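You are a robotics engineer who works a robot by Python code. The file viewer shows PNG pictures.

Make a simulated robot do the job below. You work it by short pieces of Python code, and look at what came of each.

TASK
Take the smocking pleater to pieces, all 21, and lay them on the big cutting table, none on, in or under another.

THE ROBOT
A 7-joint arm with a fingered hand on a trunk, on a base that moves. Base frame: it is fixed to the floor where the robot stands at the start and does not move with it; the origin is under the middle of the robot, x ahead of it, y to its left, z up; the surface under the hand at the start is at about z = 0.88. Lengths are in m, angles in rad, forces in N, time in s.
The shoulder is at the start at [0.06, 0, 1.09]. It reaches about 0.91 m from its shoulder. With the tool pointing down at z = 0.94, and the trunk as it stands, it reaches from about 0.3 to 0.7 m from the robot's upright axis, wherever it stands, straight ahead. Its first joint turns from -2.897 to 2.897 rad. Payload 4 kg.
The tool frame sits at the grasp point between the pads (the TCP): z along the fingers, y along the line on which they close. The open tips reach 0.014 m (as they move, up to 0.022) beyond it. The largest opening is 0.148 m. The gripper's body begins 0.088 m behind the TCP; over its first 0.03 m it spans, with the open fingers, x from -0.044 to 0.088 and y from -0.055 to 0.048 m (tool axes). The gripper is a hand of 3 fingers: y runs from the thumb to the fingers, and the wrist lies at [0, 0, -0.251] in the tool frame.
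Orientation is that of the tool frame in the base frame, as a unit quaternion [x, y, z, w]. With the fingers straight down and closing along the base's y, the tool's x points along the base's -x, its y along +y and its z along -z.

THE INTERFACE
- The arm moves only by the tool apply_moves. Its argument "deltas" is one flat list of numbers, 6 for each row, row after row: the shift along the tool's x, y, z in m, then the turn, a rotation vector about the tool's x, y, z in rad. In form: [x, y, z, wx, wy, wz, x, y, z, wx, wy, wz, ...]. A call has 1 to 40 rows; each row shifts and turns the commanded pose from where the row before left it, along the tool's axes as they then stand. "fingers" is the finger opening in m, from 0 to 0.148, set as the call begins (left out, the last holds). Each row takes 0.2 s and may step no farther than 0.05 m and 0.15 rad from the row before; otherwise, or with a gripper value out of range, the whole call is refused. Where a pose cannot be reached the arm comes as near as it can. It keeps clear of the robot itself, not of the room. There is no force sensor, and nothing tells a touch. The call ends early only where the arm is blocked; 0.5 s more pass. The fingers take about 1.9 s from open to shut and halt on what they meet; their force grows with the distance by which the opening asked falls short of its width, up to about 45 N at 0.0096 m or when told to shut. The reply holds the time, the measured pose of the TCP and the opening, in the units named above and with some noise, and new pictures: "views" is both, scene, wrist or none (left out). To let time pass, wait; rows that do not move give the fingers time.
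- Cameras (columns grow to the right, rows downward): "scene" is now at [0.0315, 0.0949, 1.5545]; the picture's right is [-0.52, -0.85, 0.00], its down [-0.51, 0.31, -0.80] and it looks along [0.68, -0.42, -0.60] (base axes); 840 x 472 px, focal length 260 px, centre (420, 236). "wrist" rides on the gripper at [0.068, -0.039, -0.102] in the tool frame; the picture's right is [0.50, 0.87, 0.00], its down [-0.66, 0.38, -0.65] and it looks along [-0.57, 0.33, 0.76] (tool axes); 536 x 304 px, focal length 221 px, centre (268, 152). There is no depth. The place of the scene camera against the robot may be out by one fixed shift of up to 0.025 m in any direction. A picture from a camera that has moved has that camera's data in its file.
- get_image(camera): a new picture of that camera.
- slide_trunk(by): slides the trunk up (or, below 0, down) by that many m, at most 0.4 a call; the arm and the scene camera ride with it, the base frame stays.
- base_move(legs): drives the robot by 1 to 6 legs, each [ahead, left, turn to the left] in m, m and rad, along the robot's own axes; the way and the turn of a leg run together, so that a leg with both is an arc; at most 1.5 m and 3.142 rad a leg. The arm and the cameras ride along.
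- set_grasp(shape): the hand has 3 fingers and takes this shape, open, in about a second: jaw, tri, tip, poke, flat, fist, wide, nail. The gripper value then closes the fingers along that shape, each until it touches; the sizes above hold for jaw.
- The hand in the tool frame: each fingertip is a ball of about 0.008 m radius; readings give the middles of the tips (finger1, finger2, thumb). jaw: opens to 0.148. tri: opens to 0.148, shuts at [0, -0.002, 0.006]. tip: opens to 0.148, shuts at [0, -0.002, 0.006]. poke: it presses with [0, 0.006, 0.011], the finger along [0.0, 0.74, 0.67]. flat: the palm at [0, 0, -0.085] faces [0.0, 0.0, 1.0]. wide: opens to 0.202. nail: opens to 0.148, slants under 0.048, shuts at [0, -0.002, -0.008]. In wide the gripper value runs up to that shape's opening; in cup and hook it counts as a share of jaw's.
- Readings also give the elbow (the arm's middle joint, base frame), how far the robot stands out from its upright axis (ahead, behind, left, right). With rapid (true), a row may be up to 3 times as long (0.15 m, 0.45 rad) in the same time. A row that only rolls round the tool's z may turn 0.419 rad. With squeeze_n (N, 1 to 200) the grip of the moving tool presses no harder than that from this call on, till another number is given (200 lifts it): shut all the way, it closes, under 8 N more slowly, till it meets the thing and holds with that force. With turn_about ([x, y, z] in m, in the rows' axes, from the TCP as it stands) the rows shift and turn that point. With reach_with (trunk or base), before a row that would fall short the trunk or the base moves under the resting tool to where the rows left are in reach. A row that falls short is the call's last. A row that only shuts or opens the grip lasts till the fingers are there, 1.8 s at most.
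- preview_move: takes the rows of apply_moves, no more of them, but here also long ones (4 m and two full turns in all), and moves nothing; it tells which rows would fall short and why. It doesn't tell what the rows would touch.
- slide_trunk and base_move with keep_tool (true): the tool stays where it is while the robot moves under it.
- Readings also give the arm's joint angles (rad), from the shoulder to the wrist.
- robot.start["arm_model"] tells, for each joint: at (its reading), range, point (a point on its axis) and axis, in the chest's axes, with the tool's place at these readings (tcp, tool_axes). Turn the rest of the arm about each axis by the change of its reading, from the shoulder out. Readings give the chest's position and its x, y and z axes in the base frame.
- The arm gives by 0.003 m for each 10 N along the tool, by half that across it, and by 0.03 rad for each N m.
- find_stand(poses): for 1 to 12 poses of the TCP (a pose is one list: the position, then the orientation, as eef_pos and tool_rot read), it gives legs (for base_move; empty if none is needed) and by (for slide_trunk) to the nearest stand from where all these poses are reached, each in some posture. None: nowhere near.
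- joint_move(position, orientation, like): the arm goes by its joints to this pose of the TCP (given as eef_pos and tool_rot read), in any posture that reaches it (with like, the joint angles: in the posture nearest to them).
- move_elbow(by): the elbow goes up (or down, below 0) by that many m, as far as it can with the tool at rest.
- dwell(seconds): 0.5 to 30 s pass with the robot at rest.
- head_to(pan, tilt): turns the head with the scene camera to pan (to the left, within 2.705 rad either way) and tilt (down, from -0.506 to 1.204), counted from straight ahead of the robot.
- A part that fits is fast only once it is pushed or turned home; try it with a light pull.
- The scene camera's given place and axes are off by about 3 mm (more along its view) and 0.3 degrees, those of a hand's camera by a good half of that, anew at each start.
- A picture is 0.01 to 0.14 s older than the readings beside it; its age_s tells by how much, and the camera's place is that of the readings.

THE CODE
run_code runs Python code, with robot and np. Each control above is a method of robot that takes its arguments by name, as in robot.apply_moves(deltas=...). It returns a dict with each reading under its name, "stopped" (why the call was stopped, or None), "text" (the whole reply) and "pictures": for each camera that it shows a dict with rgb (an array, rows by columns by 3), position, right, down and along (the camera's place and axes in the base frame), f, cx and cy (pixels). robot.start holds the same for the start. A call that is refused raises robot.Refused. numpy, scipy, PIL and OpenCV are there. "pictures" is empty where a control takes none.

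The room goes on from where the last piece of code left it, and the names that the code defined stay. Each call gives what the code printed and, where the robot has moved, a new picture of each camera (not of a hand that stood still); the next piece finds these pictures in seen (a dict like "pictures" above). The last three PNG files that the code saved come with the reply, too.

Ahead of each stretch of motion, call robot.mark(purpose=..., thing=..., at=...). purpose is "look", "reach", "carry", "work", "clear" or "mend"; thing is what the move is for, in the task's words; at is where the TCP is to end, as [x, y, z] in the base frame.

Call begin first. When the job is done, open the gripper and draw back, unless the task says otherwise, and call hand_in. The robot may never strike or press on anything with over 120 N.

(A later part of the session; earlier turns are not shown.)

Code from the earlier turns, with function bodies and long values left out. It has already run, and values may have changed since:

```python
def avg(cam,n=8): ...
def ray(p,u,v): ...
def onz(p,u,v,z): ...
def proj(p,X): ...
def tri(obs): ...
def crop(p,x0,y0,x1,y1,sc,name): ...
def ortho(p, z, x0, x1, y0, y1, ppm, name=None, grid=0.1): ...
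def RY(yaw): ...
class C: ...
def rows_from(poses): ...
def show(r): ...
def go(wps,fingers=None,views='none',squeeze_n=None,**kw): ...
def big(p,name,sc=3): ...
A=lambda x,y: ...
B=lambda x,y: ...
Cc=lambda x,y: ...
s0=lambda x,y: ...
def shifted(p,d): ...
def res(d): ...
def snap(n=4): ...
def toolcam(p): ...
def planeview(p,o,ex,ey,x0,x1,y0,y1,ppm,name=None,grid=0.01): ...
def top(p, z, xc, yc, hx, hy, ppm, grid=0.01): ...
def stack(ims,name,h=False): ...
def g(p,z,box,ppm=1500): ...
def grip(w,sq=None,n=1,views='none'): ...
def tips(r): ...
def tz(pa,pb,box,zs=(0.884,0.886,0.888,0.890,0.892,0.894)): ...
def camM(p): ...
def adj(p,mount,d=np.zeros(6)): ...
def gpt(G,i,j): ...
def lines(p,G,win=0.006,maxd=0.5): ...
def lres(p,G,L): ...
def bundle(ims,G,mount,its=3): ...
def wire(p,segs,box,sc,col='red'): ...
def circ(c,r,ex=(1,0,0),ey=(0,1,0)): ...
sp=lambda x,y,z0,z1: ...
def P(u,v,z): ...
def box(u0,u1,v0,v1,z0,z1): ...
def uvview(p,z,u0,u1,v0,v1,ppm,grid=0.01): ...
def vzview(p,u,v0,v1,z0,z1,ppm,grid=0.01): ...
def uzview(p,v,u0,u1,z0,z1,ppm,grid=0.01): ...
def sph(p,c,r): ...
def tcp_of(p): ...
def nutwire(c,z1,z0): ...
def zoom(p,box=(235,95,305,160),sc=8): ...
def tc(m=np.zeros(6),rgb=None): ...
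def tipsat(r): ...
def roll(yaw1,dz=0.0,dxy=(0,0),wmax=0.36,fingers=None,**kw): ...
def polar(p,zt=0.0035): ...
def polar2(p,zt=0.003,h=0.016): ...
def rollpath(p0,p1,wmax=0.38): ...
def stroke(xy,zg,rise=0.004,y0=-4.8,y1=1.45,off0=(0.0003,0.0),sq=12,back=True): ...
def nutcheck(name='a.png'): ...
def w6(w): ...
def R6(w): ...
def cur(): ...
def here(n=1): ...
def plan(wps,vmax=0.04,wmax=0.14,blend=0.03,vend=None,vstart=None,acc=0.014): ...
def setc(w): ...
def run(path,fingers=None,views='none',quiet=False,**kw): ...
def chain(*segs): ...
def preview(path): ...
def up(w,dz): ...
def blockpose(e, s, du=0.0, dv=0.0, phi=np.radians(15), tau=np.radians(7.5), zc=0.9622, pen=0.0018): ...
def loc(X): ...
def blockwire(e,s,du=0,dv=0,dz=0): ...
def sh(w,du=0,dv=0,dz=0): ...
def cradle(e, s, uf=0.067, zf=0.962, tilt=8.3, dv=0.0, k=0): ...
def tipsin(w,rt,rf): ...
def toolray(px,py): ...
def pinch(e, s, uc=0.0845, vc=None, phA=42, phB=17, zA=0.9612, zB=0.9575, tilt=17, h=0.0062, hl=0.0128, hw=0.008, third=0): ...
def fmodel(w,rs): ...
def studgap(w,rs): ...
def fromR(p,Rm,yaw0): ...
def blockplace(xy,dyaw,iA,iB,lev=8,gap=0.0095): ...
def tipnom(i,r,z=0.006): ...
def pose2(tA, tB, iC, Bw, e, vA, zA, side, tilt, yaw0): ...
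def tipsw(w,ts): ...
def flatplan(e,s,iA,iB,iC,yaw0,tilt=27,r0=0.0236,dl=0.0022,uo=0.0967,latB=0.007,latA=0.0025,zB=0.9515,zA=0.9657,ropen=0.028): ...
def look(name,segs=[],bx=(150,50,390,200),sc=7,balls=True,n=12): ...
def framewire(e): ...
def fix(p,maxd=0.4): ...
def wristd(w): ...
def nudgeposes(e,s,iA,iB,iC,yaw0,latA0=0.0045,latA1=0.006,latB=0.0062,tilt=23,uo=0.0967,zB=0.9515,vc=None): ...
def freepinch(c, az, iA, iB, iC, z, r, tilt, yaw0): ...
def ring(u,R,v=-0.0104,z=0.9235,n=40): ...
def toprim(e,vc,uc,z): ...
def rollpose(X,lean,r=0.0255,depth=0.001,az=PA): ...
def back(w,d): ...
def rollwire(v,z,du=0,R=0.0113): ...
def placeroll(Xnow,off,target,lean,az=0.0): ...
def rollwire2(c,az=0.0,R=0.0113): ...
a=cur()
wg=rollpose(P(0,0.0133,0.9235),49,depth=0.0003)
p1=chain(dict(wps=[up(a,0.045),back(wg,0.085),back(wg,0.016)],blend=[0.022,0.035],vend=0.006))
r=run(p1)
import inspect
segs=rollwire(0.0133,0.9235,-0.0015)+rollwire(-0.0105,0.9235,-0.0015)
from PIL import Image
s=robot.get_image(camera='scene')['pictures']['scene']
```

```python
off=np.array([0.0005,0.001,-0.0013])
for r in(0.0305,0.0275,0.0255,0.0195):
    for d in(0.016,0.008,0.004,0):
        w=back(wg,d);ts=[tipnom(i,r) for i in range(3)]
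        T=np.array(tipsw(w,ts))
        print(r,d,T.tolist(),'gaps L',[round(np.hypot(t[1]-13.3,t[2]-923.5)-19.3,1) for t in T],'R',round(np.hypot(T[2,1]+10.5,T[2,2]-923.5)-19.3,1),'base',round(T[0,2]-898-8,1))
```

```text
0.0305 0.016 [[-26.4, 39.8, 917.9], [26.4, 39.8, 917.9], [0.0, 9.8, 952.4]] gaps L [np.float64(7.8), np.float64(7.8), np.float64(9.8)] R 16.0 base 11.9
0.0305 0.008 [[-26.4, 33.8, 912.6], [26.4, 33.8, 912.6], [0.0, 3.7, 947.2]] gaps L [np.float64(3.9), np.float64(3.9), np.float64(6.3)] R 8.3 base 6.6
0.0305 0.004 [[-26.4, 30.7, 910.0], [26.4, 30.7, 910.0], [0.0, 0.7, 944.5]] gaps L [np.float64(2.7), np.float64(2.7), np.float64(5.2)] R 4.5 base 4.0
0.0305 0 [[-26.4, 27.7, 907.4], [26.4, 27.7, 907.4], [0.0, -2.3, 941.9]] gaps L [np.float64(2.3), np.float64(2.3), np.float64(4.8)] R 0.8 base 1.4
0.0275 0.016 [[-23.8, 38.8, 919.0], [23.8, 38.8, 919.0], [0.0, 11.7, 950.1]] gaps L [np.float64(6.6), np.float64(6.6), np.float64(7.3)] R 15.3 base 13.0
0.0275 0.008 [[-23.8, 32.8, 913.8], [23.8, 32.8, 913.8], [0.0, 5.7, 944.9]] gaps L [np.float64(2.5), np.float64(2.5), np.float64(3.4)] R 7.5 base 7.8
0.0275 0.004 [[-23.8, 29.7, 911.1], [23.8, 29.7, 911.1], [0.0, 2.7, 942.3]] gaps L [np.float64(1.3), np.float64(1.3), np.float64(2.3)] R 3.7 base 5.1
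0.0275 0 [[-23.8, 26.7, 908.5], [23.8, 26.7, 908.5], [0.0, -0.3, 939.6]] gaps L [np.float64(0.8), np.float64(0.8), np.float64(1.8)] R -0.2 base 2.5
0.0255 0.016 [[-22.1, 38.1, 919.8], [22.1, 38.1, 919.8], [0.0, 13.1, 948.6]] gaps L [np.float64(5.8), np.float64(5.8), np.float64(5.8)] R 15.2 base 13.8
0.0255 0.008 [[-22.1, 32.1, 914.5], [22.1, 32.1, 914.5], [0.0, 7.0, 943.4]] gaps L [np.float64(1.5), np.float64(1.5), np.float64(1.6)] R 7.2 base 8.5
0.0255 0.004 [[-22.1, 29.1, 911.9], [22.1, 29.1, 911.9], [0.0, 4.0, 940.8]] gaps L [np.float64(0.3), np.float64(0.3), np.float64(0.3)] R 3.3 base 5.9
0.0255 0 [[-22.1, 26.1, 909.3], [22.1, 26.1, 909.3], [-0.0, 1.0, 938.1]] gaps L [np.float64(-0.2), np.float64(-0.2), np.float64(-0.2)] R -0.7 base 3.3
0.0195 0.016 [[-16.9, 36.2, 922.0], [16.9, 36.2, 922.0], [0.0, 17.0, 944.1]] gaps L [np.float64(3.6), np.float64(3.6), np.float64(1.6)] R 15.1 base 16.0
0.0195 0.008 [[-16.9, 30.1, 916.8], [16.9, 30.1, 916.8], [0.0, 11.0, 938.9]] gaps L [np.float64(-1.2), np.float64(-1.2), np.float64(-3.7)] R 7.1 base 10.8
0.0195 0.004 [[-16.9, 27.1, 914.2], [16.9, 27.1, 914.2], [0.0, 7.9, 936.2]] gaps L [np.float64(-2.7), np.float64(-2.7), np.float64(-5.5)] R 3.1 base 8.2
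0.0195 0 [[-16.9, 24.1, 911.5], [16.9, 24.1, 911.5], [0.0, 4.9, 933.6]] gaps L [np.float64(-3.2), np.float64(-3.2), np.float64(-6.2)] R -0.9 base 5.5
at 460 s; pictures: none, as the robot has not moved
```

```python
robot.mark(purpose='reach',thing='lower left roller',at=list(wg[:3]))
g=wg.copy();g[:3]-=off
g=sh(g,du=-0.001)
r=run([back(g,0.010),back(g,0.005),back(g,0.002),g],fingers=0.039);tips(r)
W109=look('a.png',segs,bx=(150,50,390,200),sc=6)
```

```text
t 461.0 pos [0.5655, 0.0516, 0.9225] err [-0.8  2.  -1.6] rot err [-0.001  0.003 -0.   ] w 0.0376 q [-0.351, 1.011, 0.161, 1.396, -0.937, 1.346, -0.654] stop None
tips [[22.3, 14.5, 6.5], [-23.5, 12.0, 6.6], [-0.2, -27.5, 5.6]] circle c(tool) [ 0.2 -0.7] base [-0.1 -0.4] d 37.7
tcp-cmd [-0.4  1.5 -0.7] 109
tips uvz [[-24.2, 27.4, 908.2], [21.6, 25.7, 910.1], [-1.7, 0.5, 940.5]]
at 461 s; pictures: scene, wrist, a.png
```

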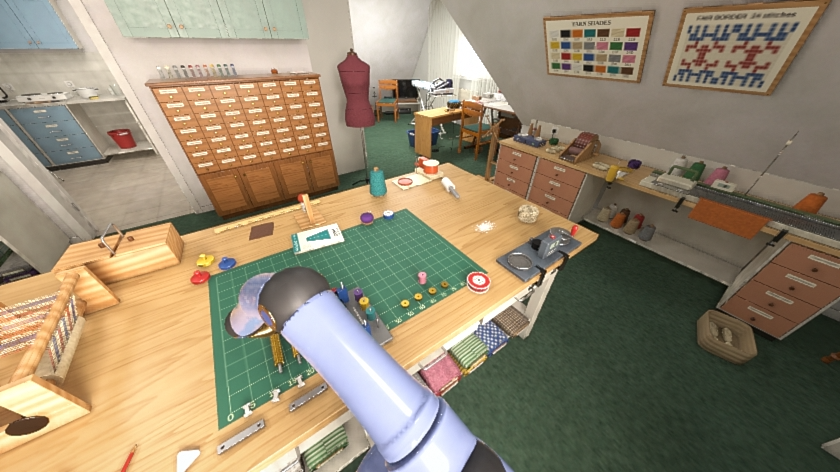

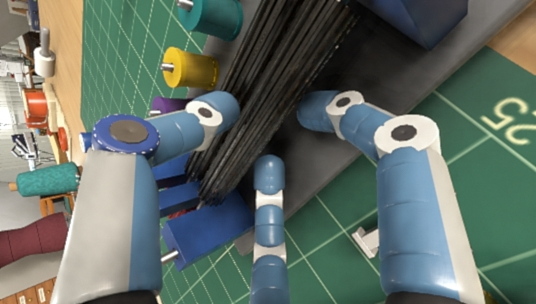

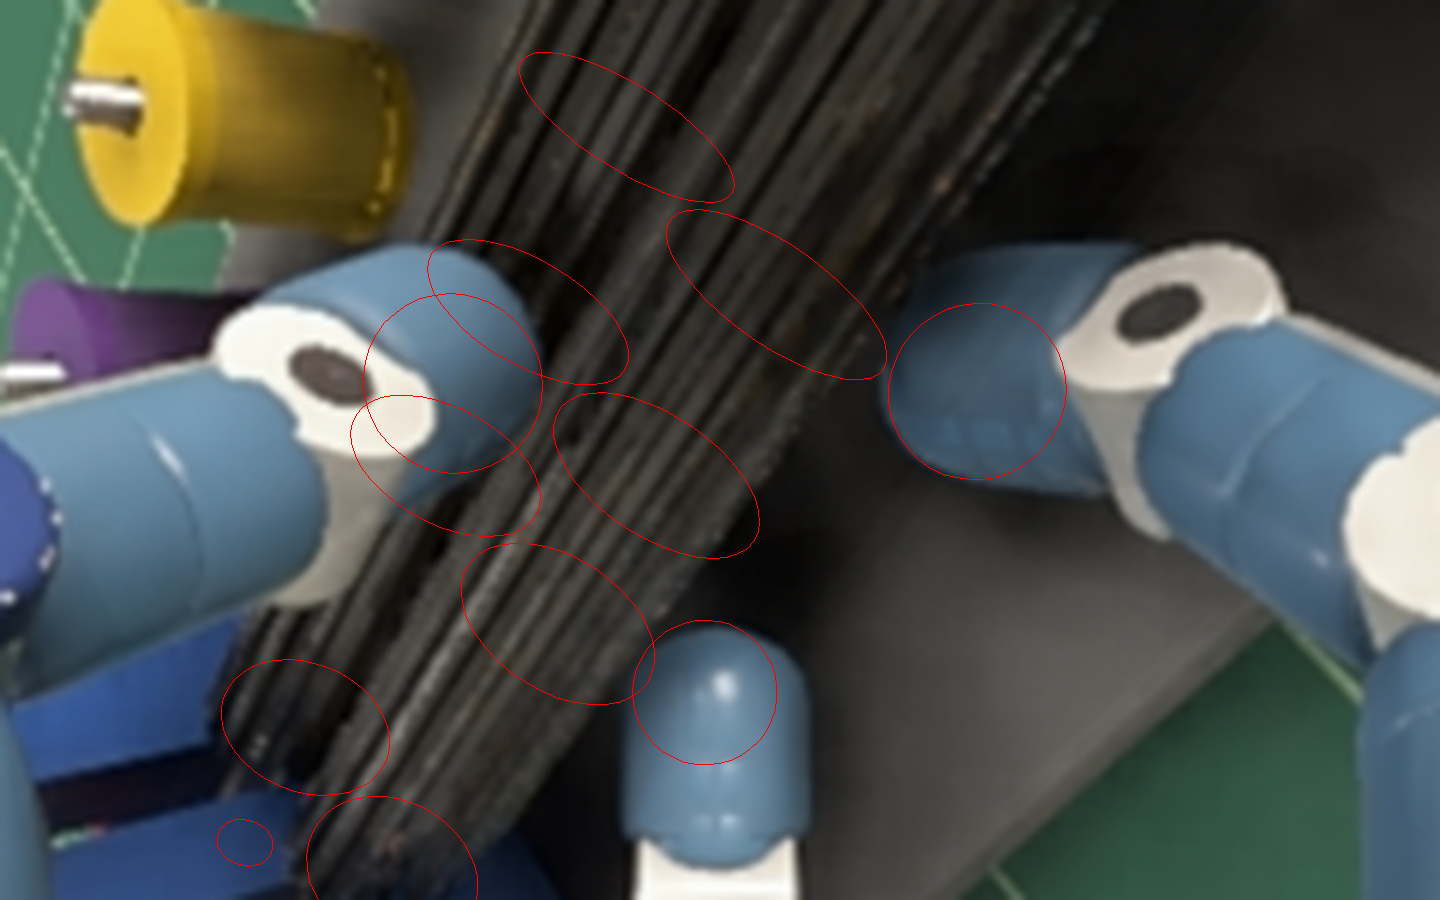

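```python
r=grip(0.015,sq=15,n=2)
W110=look('a.png',segs,bx=(150,50,390,200),sc=6)
```

```text
t 462.3 pos [0.5654, 0.0517, 0.9232] err [-0.9  2.1 -0.9] rot err [-0.003  0.001  0.001] w 0.0258 q [-0.351, 1.009, 0.161, 1.398, -0.937, 1.347, -0.654] stop None
tips [[9.0, 8.9, 1.9], [-9.6, 9.6, 1.9], [1.1, -22.6, 6.7]] circle c(tool) [-0.9 -5.4] base [ 1.1 -3.5] d 18.7
tcp-cmd [-1.   1.   0.3] 109
tips uvz [[-11.4, 26.7, 916.5], [7.2, 27.2, 916.0], [-3.6, 2.5, 937.2]]
at 467 s; pictures: scene, wrist, a.png
```

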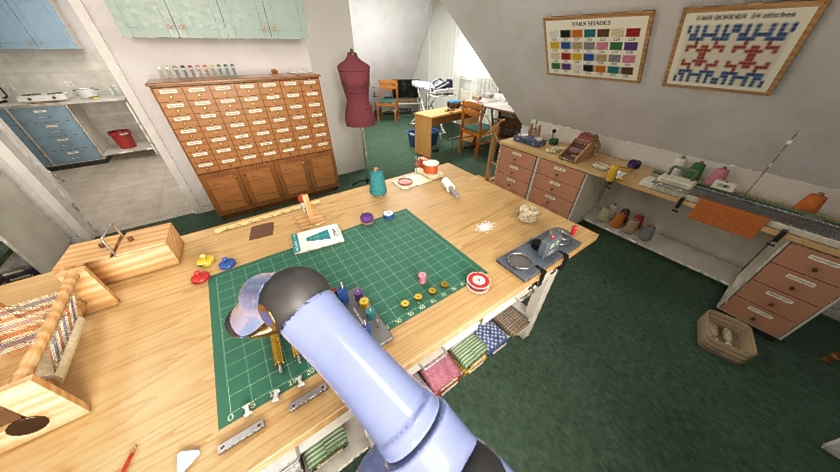

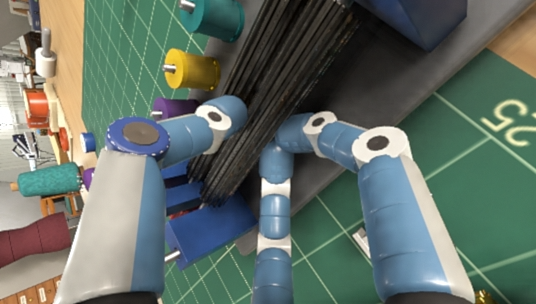

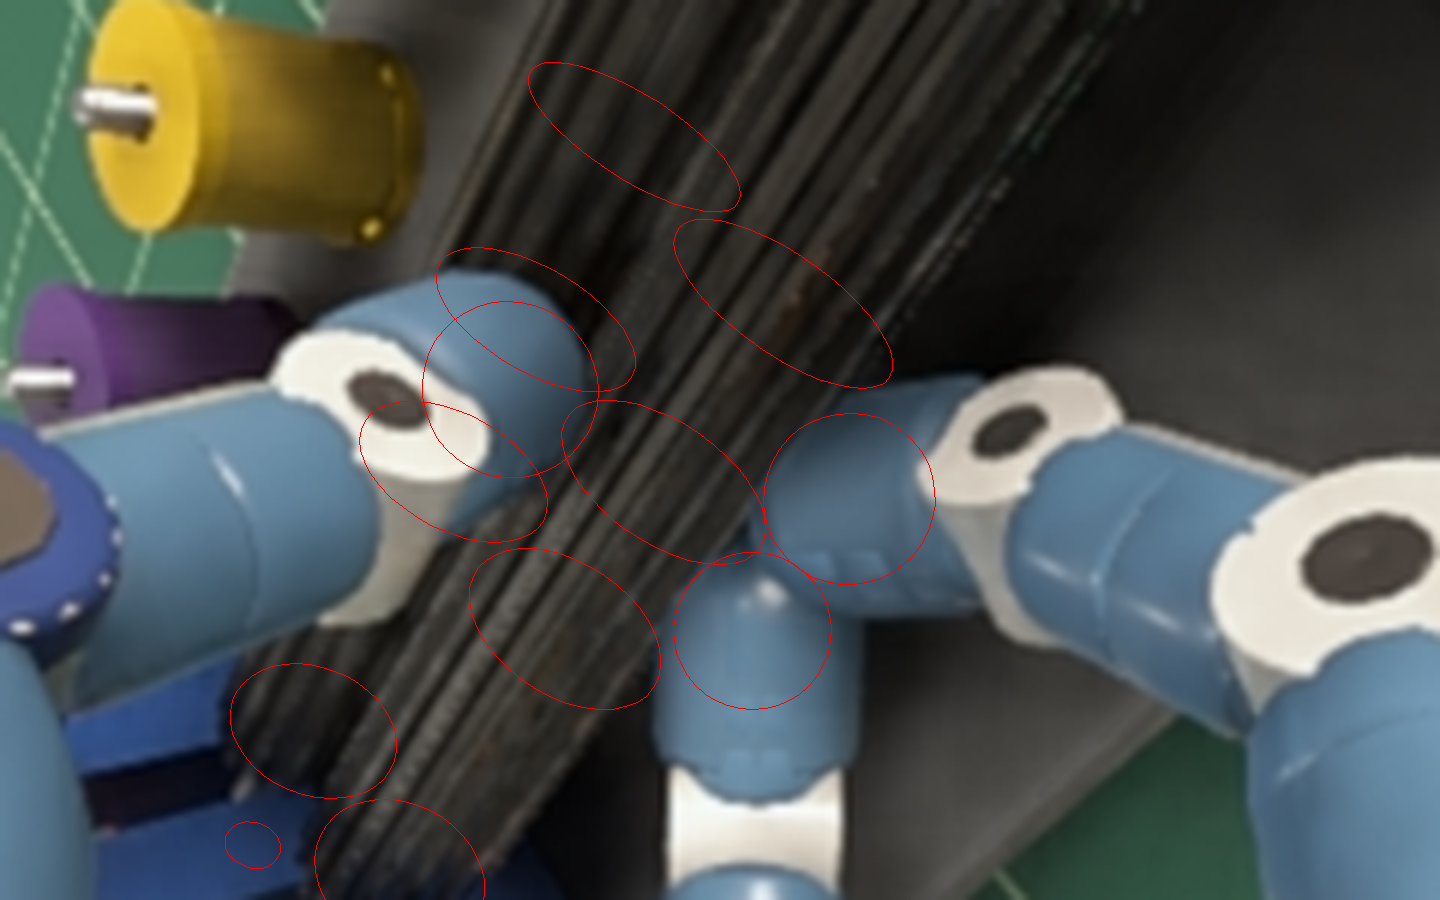

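```python
robot.mark(purpose='carry',thing='lower left roller',at=[0.615,0.278,0.895])
w=cur()
r=run([up(w,d) for d in(0.003,0.007,0.012,0.017,0.022,0.027,0.031)]);tips(r)
W111=look('a.png',rollwire(0.0133,0.9235+0.031,-0.0015)+rollwire(-0.0105,0.9235,-0.0015),bx=(120,30,420,230),sc=5)
```

```text
t 468.8 pos [0.5663, 0.0518, 0.9538] err [ 0.   2.2 -1.3] rot err [0.001 0.001 0.001] w 0.0244 q [-0.346, 0.946, 0.166, 1.414, -0.923, 1.374, -0.691] stop None
tips [[6.4, 11.2, 1.9], [-7.1, 11.4, 2.6], [0.9, -20.5, 6.4]] circle c(tool) [-0.6 -3.9] base [ 0.7 -2.5] d 17.3
tcp-cmd [-0.2  0.3 -1.3] 175
tips uvz [[-8.1, 27.5, 944.1], [5.4, 27.1, 943.5], [-2.6, 3.2, 965.0]]
at 469 s; pictures: scene, wrist, a.png
```

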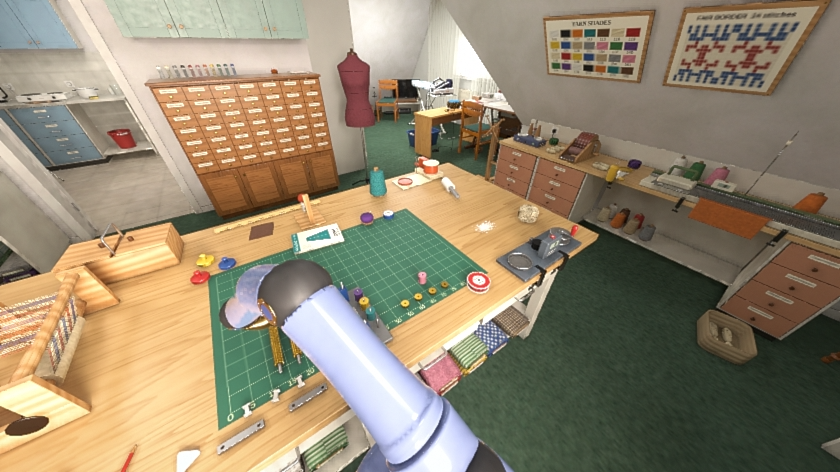

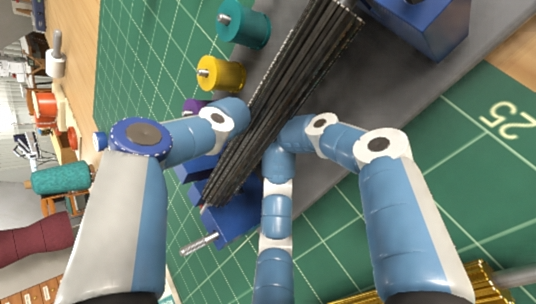

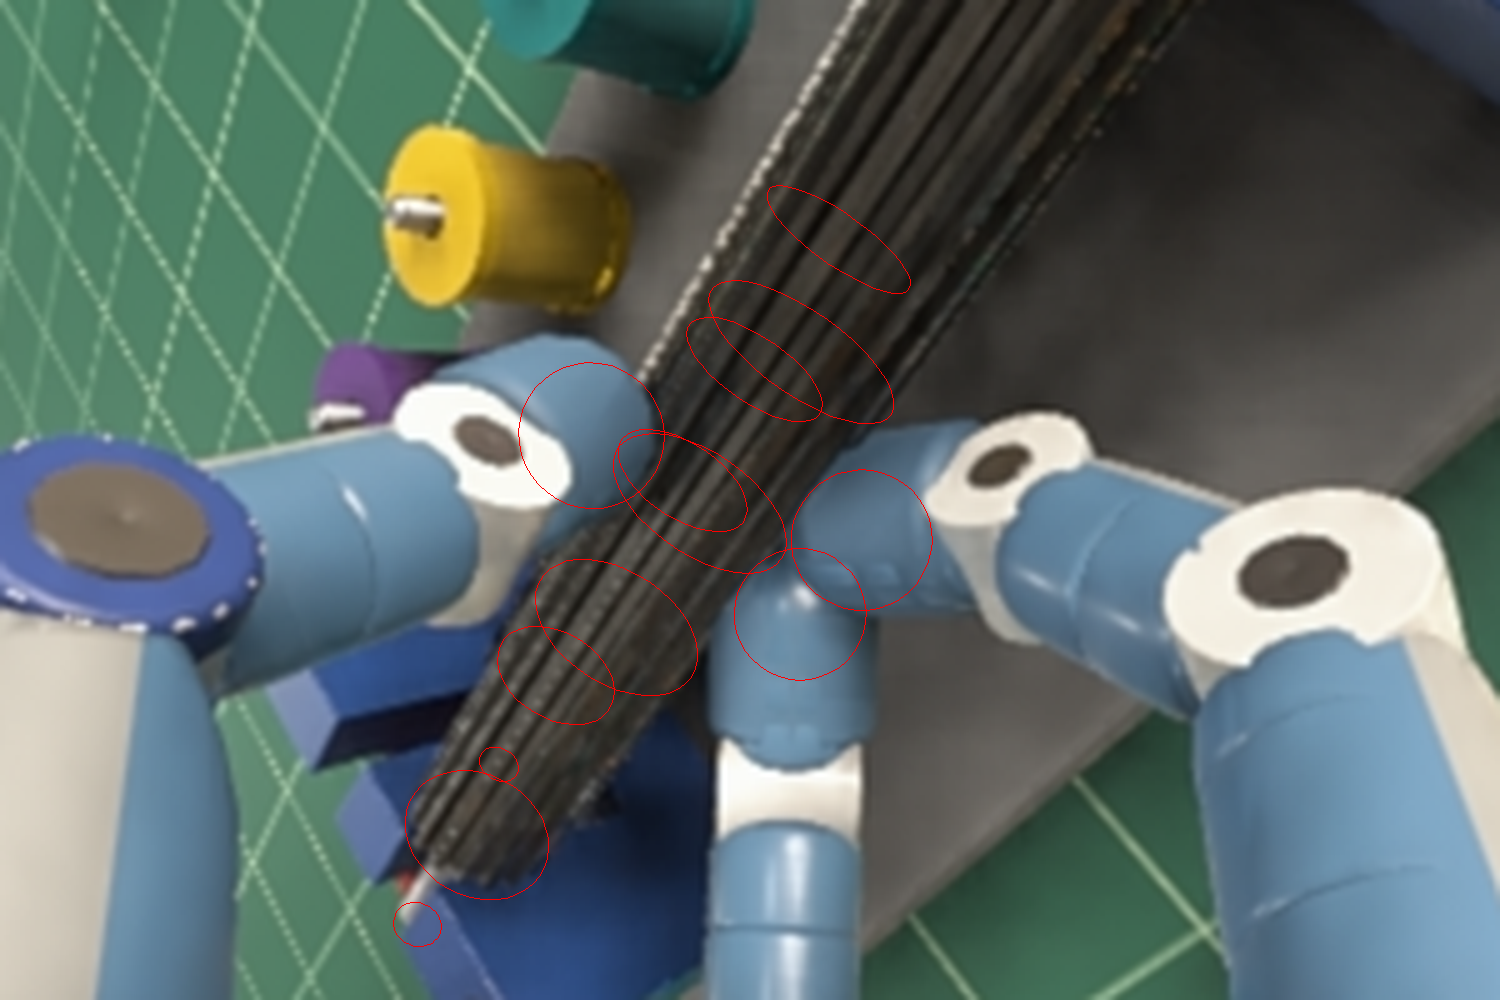

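```python
w=cur()
r=run([up(w,d) for d in(0.004,0.009,0.015,0.022,0.030,0.038,0.044,0.047)]);tips(r)
W112=look('a.png',rollwire(0.0133,0.9235+0.078,-0.0015),bx=(120,0,420,260),sc=4)
```

```text
t 470.7 pos [0.5649, 0.0509, 1.0011] err [-1.4  1.3 -1. ] rot err [0.001 0.001 0.001] w 0.0244 q [-0.34, 0.855, 0.173, 1.421, -0.901, 1.428, -0.754] stop None
tips [[6.4, 11.2, 1.9], [-7.1, 11.4, 2.6], [0.9, -20.5, 6.4]] circle c(tool) [-0.6 -3.9] base [ 0.7 -2.5] d 17.3
tcp-cmd [-1.1  0.3 -0.4] 163
tips uvz [[-9.0, 27.6, 992.0], [4.5, 27.2, 991.4], [-3.5, 3.3, 1012.9]]
at 471 s; pictures: scene, wrist, a.png
```

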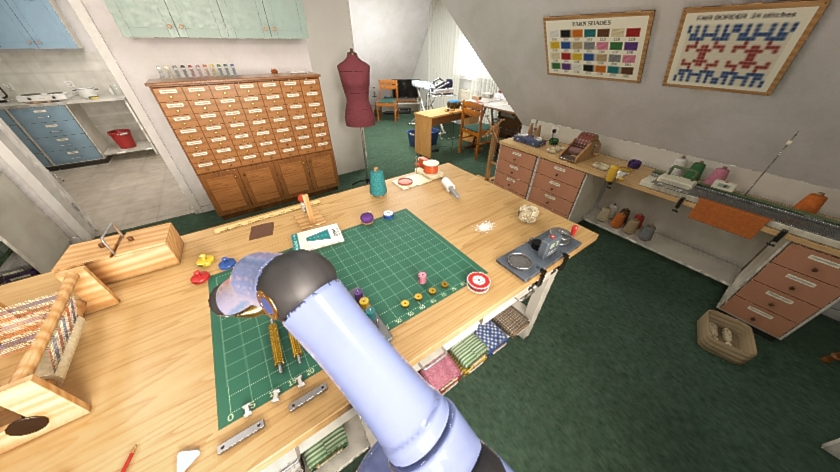

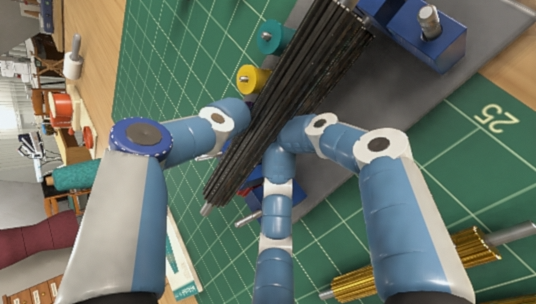

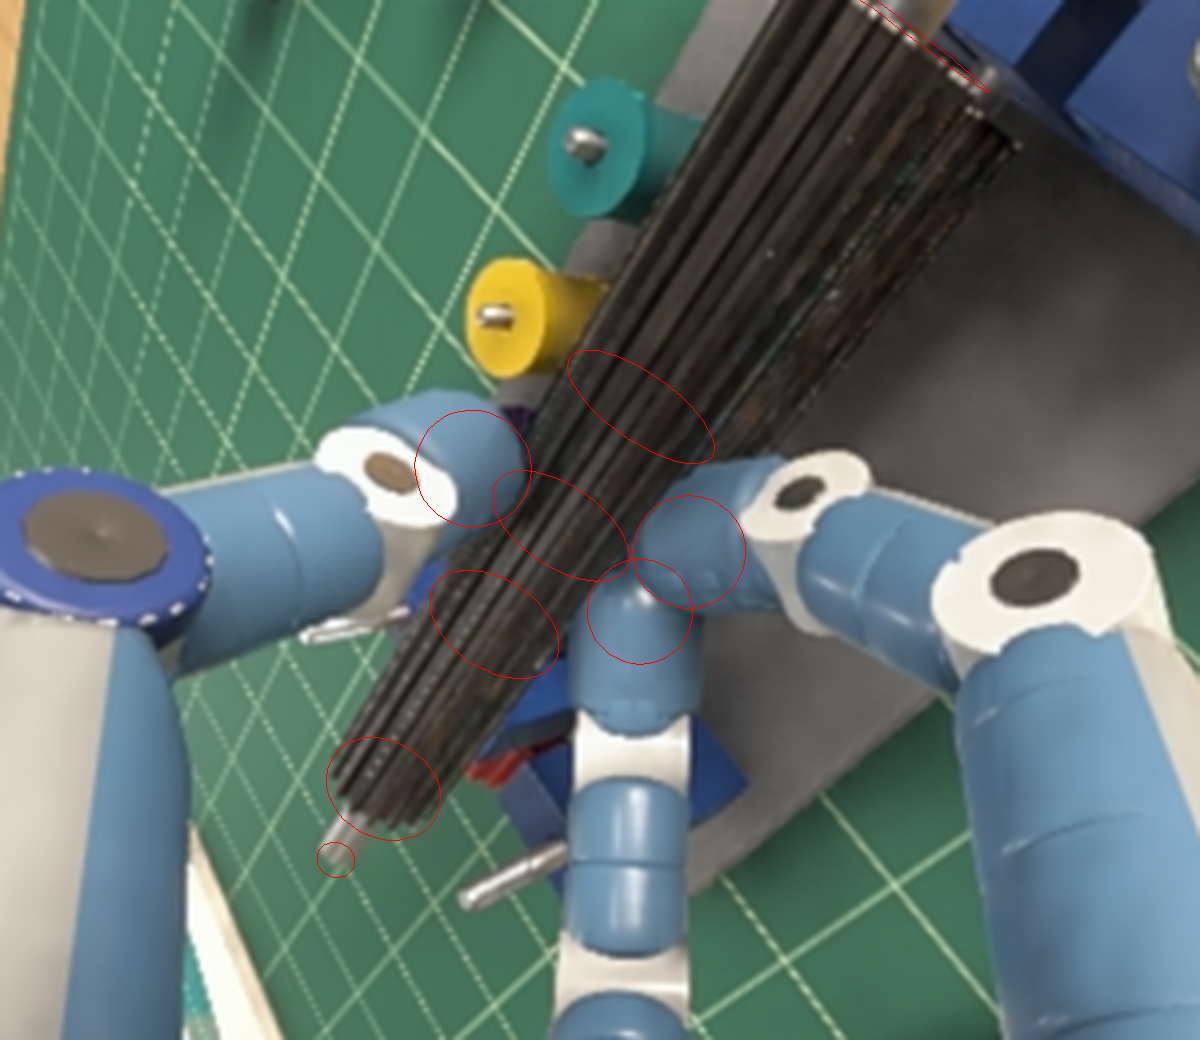

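```python
off=np.array([-0.0008,0.0004,-0.0006])
Xn=P(-0.003,0.0128,1.002)
wp=placeroll(Xn,off,[0.615,0.279,0.8919],6)
print(wp,wristd(wp))
m=wp.copy();m[:3]=[0.607,0.262,0.985]
m[4]=-0.22
path=plan([m,up(wp,0.035),up(wp,0.006)],vmax=0.03,acc=0.008,blend=[0.05,0.02],vend=0.005)
print(np.round(path,3));preview(path)
```

```text
axis in tool [ 0.7 -6.2  6.4]
[ 0.6165  0.2855  0.8982  0.     -0.1047 -0.    ] 0.637813571328281
[[ 0.568  0.057  1.002  0.062 -0.832 -0.053]
 [ 0.57   0.071  1.     0.058 -0.79  -0.05 ]
 [ 0.574  0.092  0.999  0.052 -0.726 -0.044]
 [ 0.58   0.119  0.997  0.043 -0.646 -0.037]
 [ 0.585  0.146  0.994  0.035 -0.567 -0.03 ]
 [ 0.59   0.172  0.992  0.027 -0.487 -0.023]
 [ 0.595  0.199  0.99   0.019 -0.407 -0.016]
 [ 0.6    0.226  0.987  0.011 -0.327 -0.009]
 [ 0.606  0.251  0.98   0.004 -0.246 -0.003]
 [ 0.611  0.272  0.963  0.    -0.172 -0.   ]
 [ 0.615  0.282  0.939  0.    -0.122  0.   ]
 [ 0.616  0.285  0.921  0.    -0.105  0.   ]
 [ 0.616  0.285  0.909  0.    -0.105  0.   ]
 [ 0.616  0.285  0.904  0.    -0.105 -0.   ]]
every row is in reach
fingertips at the last pose, as now bent (base frame): [[0.61, 0.297, 0.9], [0.623, 0.297, 0.9], [0.616, 0.265, 0.899]]
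at 471 s; pictures: scene, wrist
```

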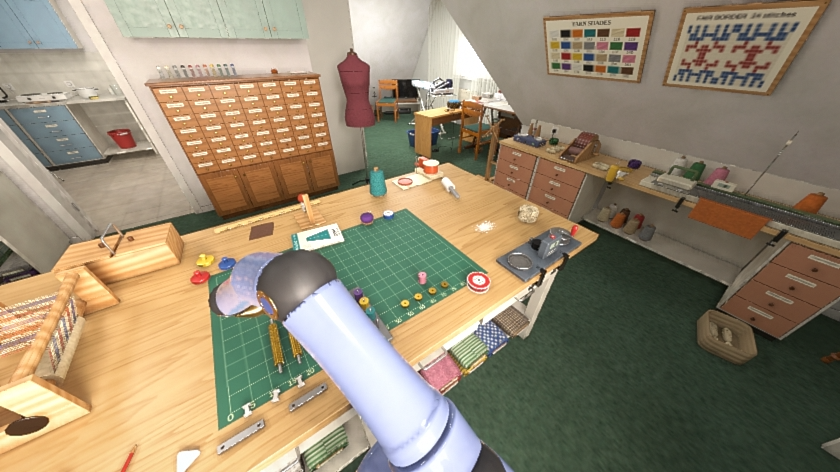

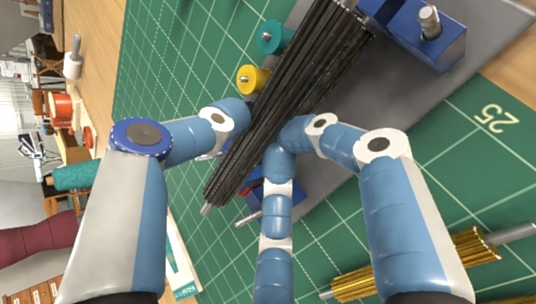

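```python
r=run(path);tips(r)
W113=look('a.png',rollwire2([0.615,0.279,0.8979])+rollwire2([0.615,0.228,0.8919]),bx=(100,0,460,280),sc=4)
```

```text
t 474.0 pos [0.6162, 0.2879, 0.9023] err [-0.3  2.4 -1.9] rot err [-0.001  0.004 -0.   ] w 0.0246 q [-0.361, 1.223, 0.426, 0.77, -0.515, 1.281, -0.869] stop None
tips [[6.4, 11.2, 1.9], [-6.3, 10.7, 1.9], [0.9, -20.5, 6.4]] circle c(tool) [ 0.6 -4.1] base [-0.6 -4.1] d 16.7
tcp-cmd [-0.1  3.1 -1. ] 203
tips uvz [[58.1, 267.8, 900.1], [70.8, 266.5, 900.2], [61.5, 235.6, 899.0]]
at 474 s; pictures: scene, wrist, a.png
```

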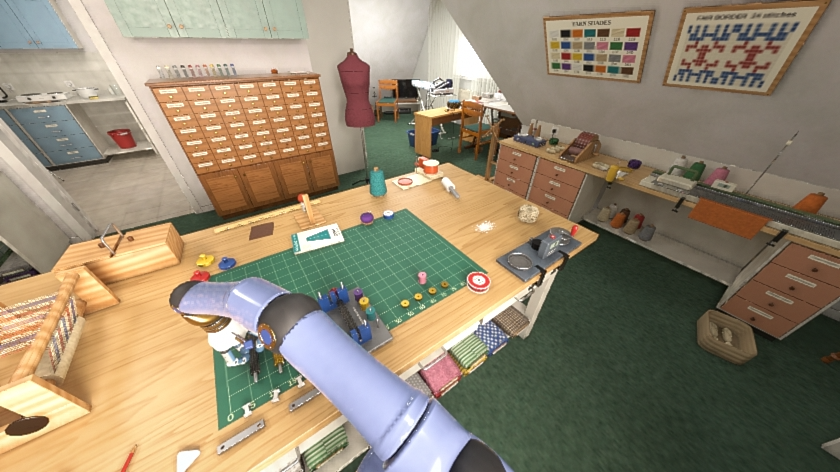

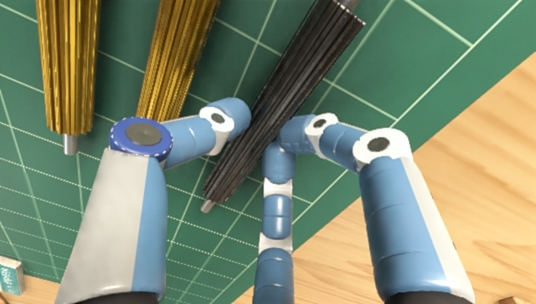

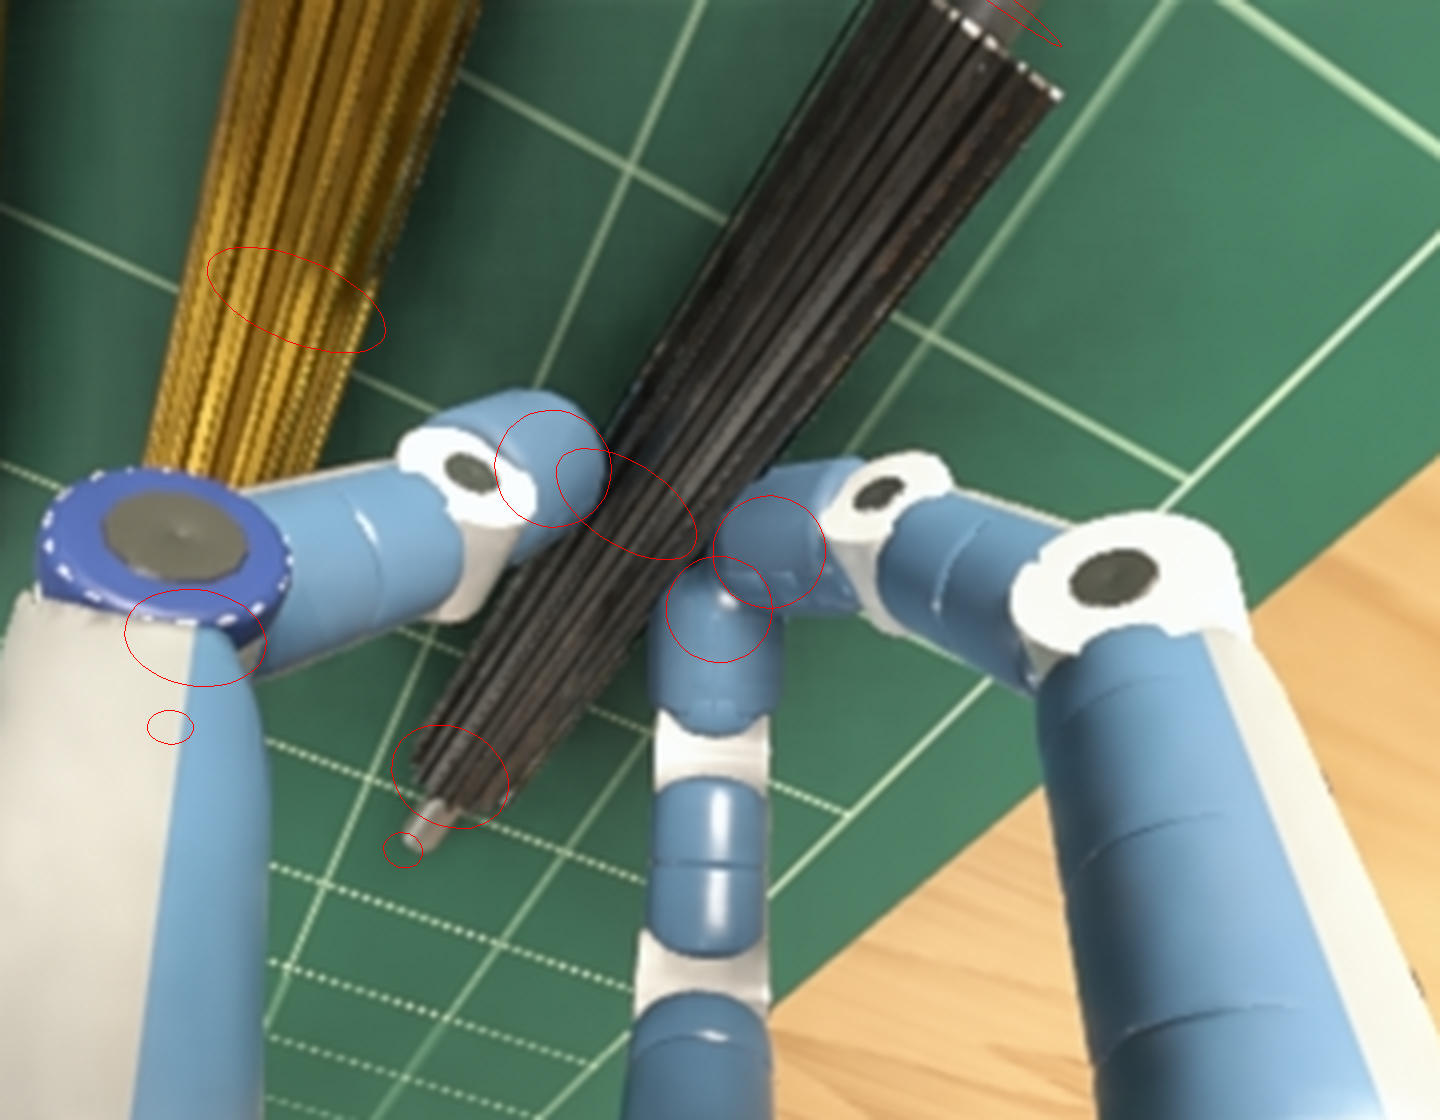

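```python
r=run([up(wp,0.002),up(wp,0.0)]);tips(r)
robot.mark(purpose='clear',thing='lower left roller',at=list(wp[:3]+[0,0,0.05]))
r=run([up(wp,0.0),up(wp,0.001)],fingers=0.045);tips(r)
W114=look('a.png',rollwire2([0.616,0.282,0.8919])+rollwire2([0.615,0.228,0.8919]),bx=(100,0,460,280),sc=4)
```

```text
t 474.5 pos [0.6164, 0.2883, 0.8997] err [-0.1  2.8  1.5] rot err [-0.001  0.002 -0.   ] w 0.0247 q [-0.361, 1.227, 0.424, 0.771, -0.515, 1.274, -0.867] stop None
tips [[6.4, 11.2, 1.9], [-6.3, 10.7, 1.9], [0.9, -20.5, 6.4]] circle c(tool) [ 0.6 -4.1] base [-0.6 -4.1] d 16.7
t 476.0 pos [0.6148, 0.2875, 0.8987] err [-1.7  2.  -0.5] rot err [-0.001  0.002 -0.   ] w 0.0463 q [-0.36, 1.227, 0.424, 0.778, -0.515, 1.269, -0.867] stop None
tips [[27.8, 15.6, 6.2], [-28.5, 14.6, 6.7], [0.5, -29.7, 5.9]] circle c(tool) [-0.1  1.5] base [0.1 1.5] d 46.5
tcp-cmd [-0.7  2.4 -1.2] 203
tips uvz [[36.4, 272.5, 890.3], [92.5, 267.8, 889.8], [60.7, 225.8, 895.4]]
at 476 s; pictures: scene, wrist, a.png
```

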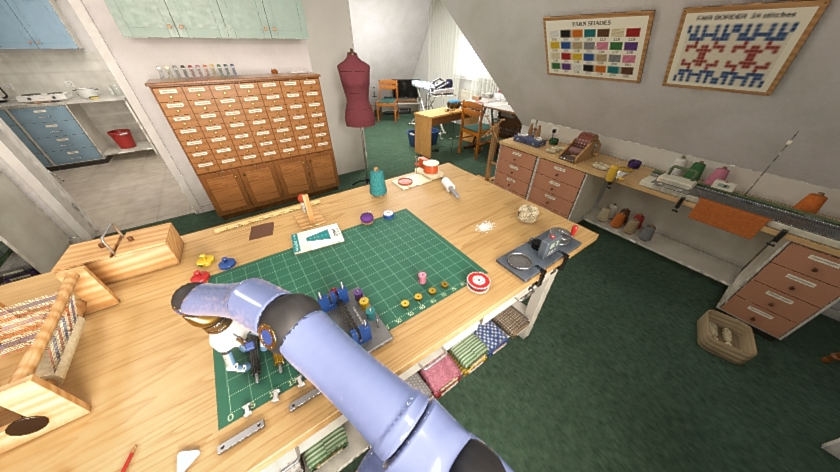

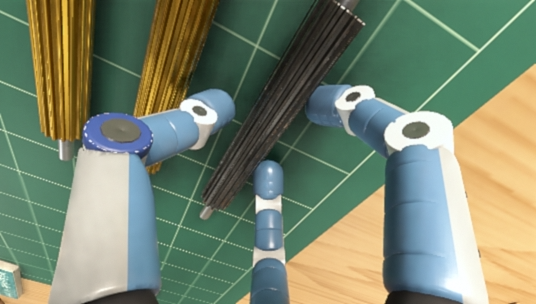

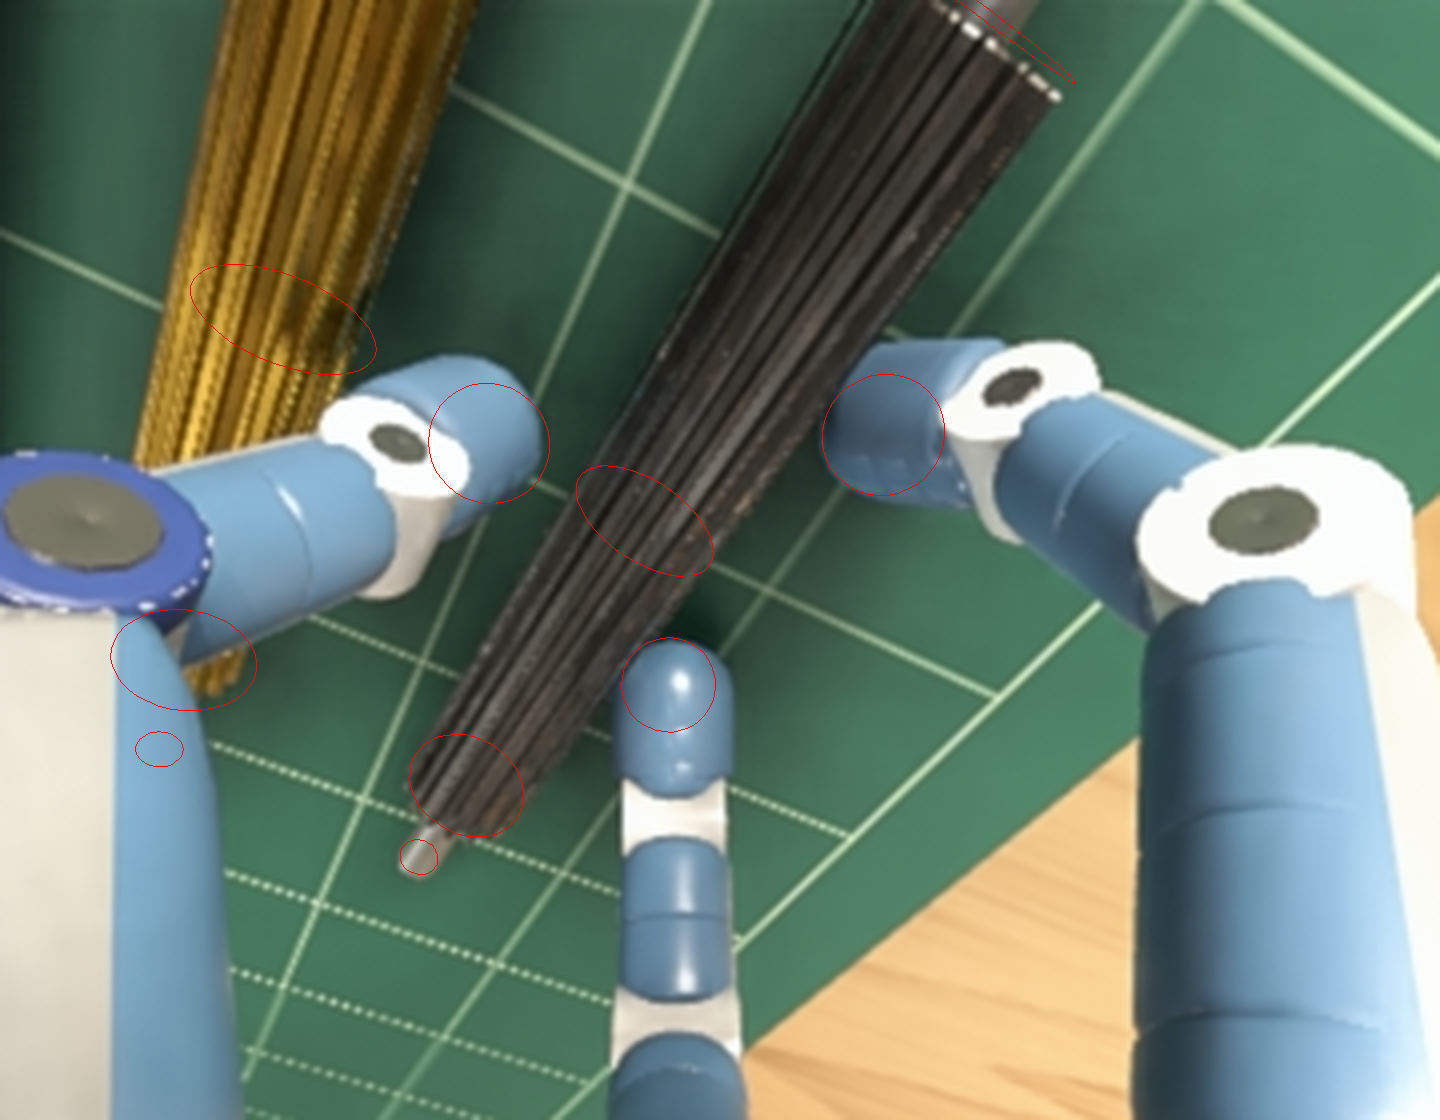

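```python
SP={'teal':np.array([0.549,-0.051]),'yellow':np.array([0.5945,-0.0483]),'purple':np.array([0.640,-0.0455])}
def boxd(f,u0,u1,v0,v1,z0,z1):
    L=np.array([loc(a)/1000 for a in f[:,:3]])
    d=np.maximum(np.maximum(np.array([u0,v0,z0])-L,L-np.array([u1,v1,z1])),0)
    return (np.linalg.norm(d,axis=1)-f[:,3]).min()
def cyld(f,c,R,z1): return (np.hypot(np.maximum(np.linalg.norm(f[:,:2]-c,axis=1)-R,0),np.maximum(f[:,2]-z1,0))-f[:,3]).min()
for nm,others in(('teal',['yellow']),('yellow',['purple']),('purple',[])):
    for yaw in(-0.5,-0.33,-0.15,0.065,0.16,0.26,0.4):
        w=np.r_[SP[nm],0.928,yaw,0,0];fs=fmodel(w,[0.028]*3)
        fr=min(boxd(f,*sorted((e*0.077,e*0.093)),-0.0447,0.0473,0.898,0.961) for f in fs for e in(-1,1))
        sp=min([cyld(f,SP[o],0.0145,0.932) for f in fs for o in others]+[9e-2])
        print(nm,yaw,'stud',min(studgap(w,[0.028]*3)),'frame',round(fr*1000,1),'spool',round(sp*1000,1))
```

```text
teal -0.5 stud 18.6 frame 15.5 spool -8.7
teal -0.33 stud 9.2 frame 8.0 spool -8.7
teal -0.15 stud 1.4 frame 1.4 spool -6.7
teal 0.065 stud 1.1 frame -1.9 spool 0.1
teal 0.16 stud 4.6 frame 0.9 spool 3.4
teal 0.26 stud 9.4 frame 5.3 spool 6.9
teal 0.4 stud 17.1 frame 12.4 spool 11.7
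yellow -0.5 stud 31.1 frame 24.9 spool -8.7
yellow -0.33 stud 21.3 frame 15.9 spool -8.7
yellow -0.15 stud 11.8 frame 7.2 spool -6.8
yellow 0.065 stud 4.4 frame 1.4 spool 0.0
yellow 0.16 stud 4.0 frame 2.4 spool 3.3
yellow 0.26 stud 5.8 frame 5.3 spool 6.8
yellow 0.4 stud 11.2 frame 10.3 spool 11.6
purple -0.5 stud 25.7 frame 17.7 spool 90.0
purple -0.33 stud 29.8 frame 21.3 spool 90.0
purple -0.15 stud 23.9 frame 14.7 spool 90.0
purple 0.065 stud 15.6 frame 5.9 spool 90.0
purple 0.16 stud 11.5 frame 1.9 spool 90.0
purple 0.26 stud 7.0 frame -2.4 spool 90.0
purple 0.4 stud 0.5 frame -8.4 spool 90.0
at 476 s; pictures: none, as the robot has not moved
```

```python
w=cur()
wt=np.r_[SP['teal'],0.928,0.40,0,0]
a=w.copy();a[:3]+=[0,0.003,0.035]
b=np.r_[0.60,0.20,1.025,0.08,-0.05,0]
c=np.r_[0.552,-0.05,1.025,0.40,0,0]
path=plan([a,b,c,up(wt,0.04)],vmax=0.045,blend=[0.015,0.06,0.04],vstart=0.008)
for p_ in path: print(np.round(p_,3),min(studgap(p_,[0.0305]*3)))
preview(path)
```

```text
[ 0.616  0.286  0.907  0.    -0.105  0.   ] 149.1
[ 0.616  0.287  0.927  0.001 -0.104  0.   ] 150.1
[ 0.613  0.27   0.953  0.017 -0.093  0.   ] 134.4
[ 0.608  0.241  0.983  0.043 -0.076  0.   ] 115.1
[ 0.602  0.209  1.008  0.074 -0.059  0.   ] 100.0
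[ 0.595  0.172  1.022  0.117 -0.046  0.   ] 80.7
[ 0.587  0.132  1.025  0.168 -0.036  0.   ] 63.6
[ 0.579  0.091  1.025  0.219 -0.028  0.   ] 60.6
[ 0.571  0.051  1.025  0.271 -0.02   0.   ] 56.0
[ 0.564  0.01   1.025  0.323 -0.012  0.   ] 52.7
[ 0.556 -0.03   1.023  0.374 -0.004  0.   ] 40.1
[ 0.551 -0.05   0.999  0.4   -0.     0.   ] 34.4
[ 0.549 -0.051  0.977  0.4    0.     0.   ] 25.8
[ 0.549 -0.051  0.968  0.4    0.     0.   ] 22.9
every row is in reach
fingertips at the last pose, as now bent (base frame): [[0.517, -0.047, 0.961], [0.569, -0.025, 0.961], [0.561, -0.078, 0.961]]
at 476 s; pictures: scene, wrist
```

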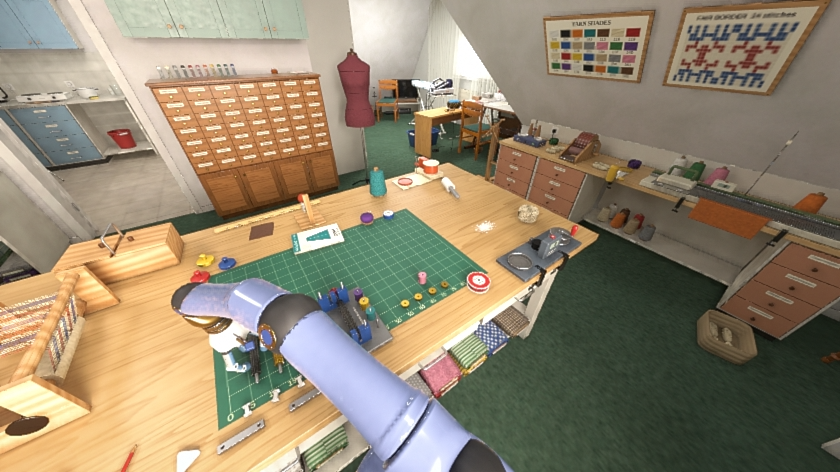

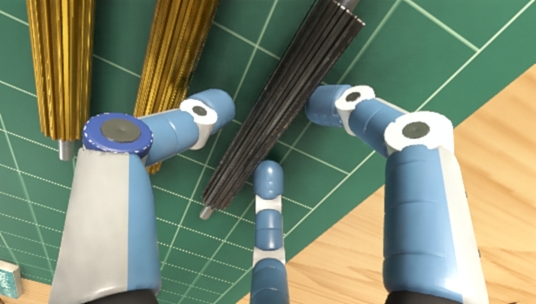

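```python
print(cur())
assert np.linalg.norm(cur()[:3]-[0.6165,0.2855,0.8992])<0.003
robot.mark(purpose='reach',thing='teal spool',at=list(wt[:3]))
r=run(path);tips(r)
def spw(c,z0=0.898,pin=True):
    t=np.linspace(0,2*np.pi,40)
    s=[[np.r_[c+0.0145*np.array([np.cos(a),np.sin(a)]),z] for a in t] for z in(z0,z0+0.034)]
    return s+([[np.r_[c,0.932],np.r_[c,0.941]]] if pin else [])
W115=look('a.png',sum([spw(c) for c in SP.values()],[]),bx=(120,30,420,250),sc=5)
```

```text
[ 0.6165  0.2855  0.8992  0.     -0.1047 -0.    ]
t 479.3 pos [0.5473, -0.0519, 0.9677] err [-1.7 -0.9 -0.3] rot err [-0.002 -0.     0.005] w 0.0455 q [0.545, 0.702, 0.616, 1.679, -0.49, 0.922, -1.71] stop None
tips [[26.8, 14.7, 5.9], [-25.9, 15.1, 6.4], [0.5, -29.7, 5.9]] circle c(tool) [0.3 0.4] base [-0.5  0.2] d 44.2
tcp-cmd [-1.3 -0.8 -0.4] 179
tips uvz [[-56.8, -73.8, 961.7], [-7.2, -55.9, 961.0], [-17.2, -106.9, 961.8]]
at 479 s; pictures: scene, wrist, a.png
```

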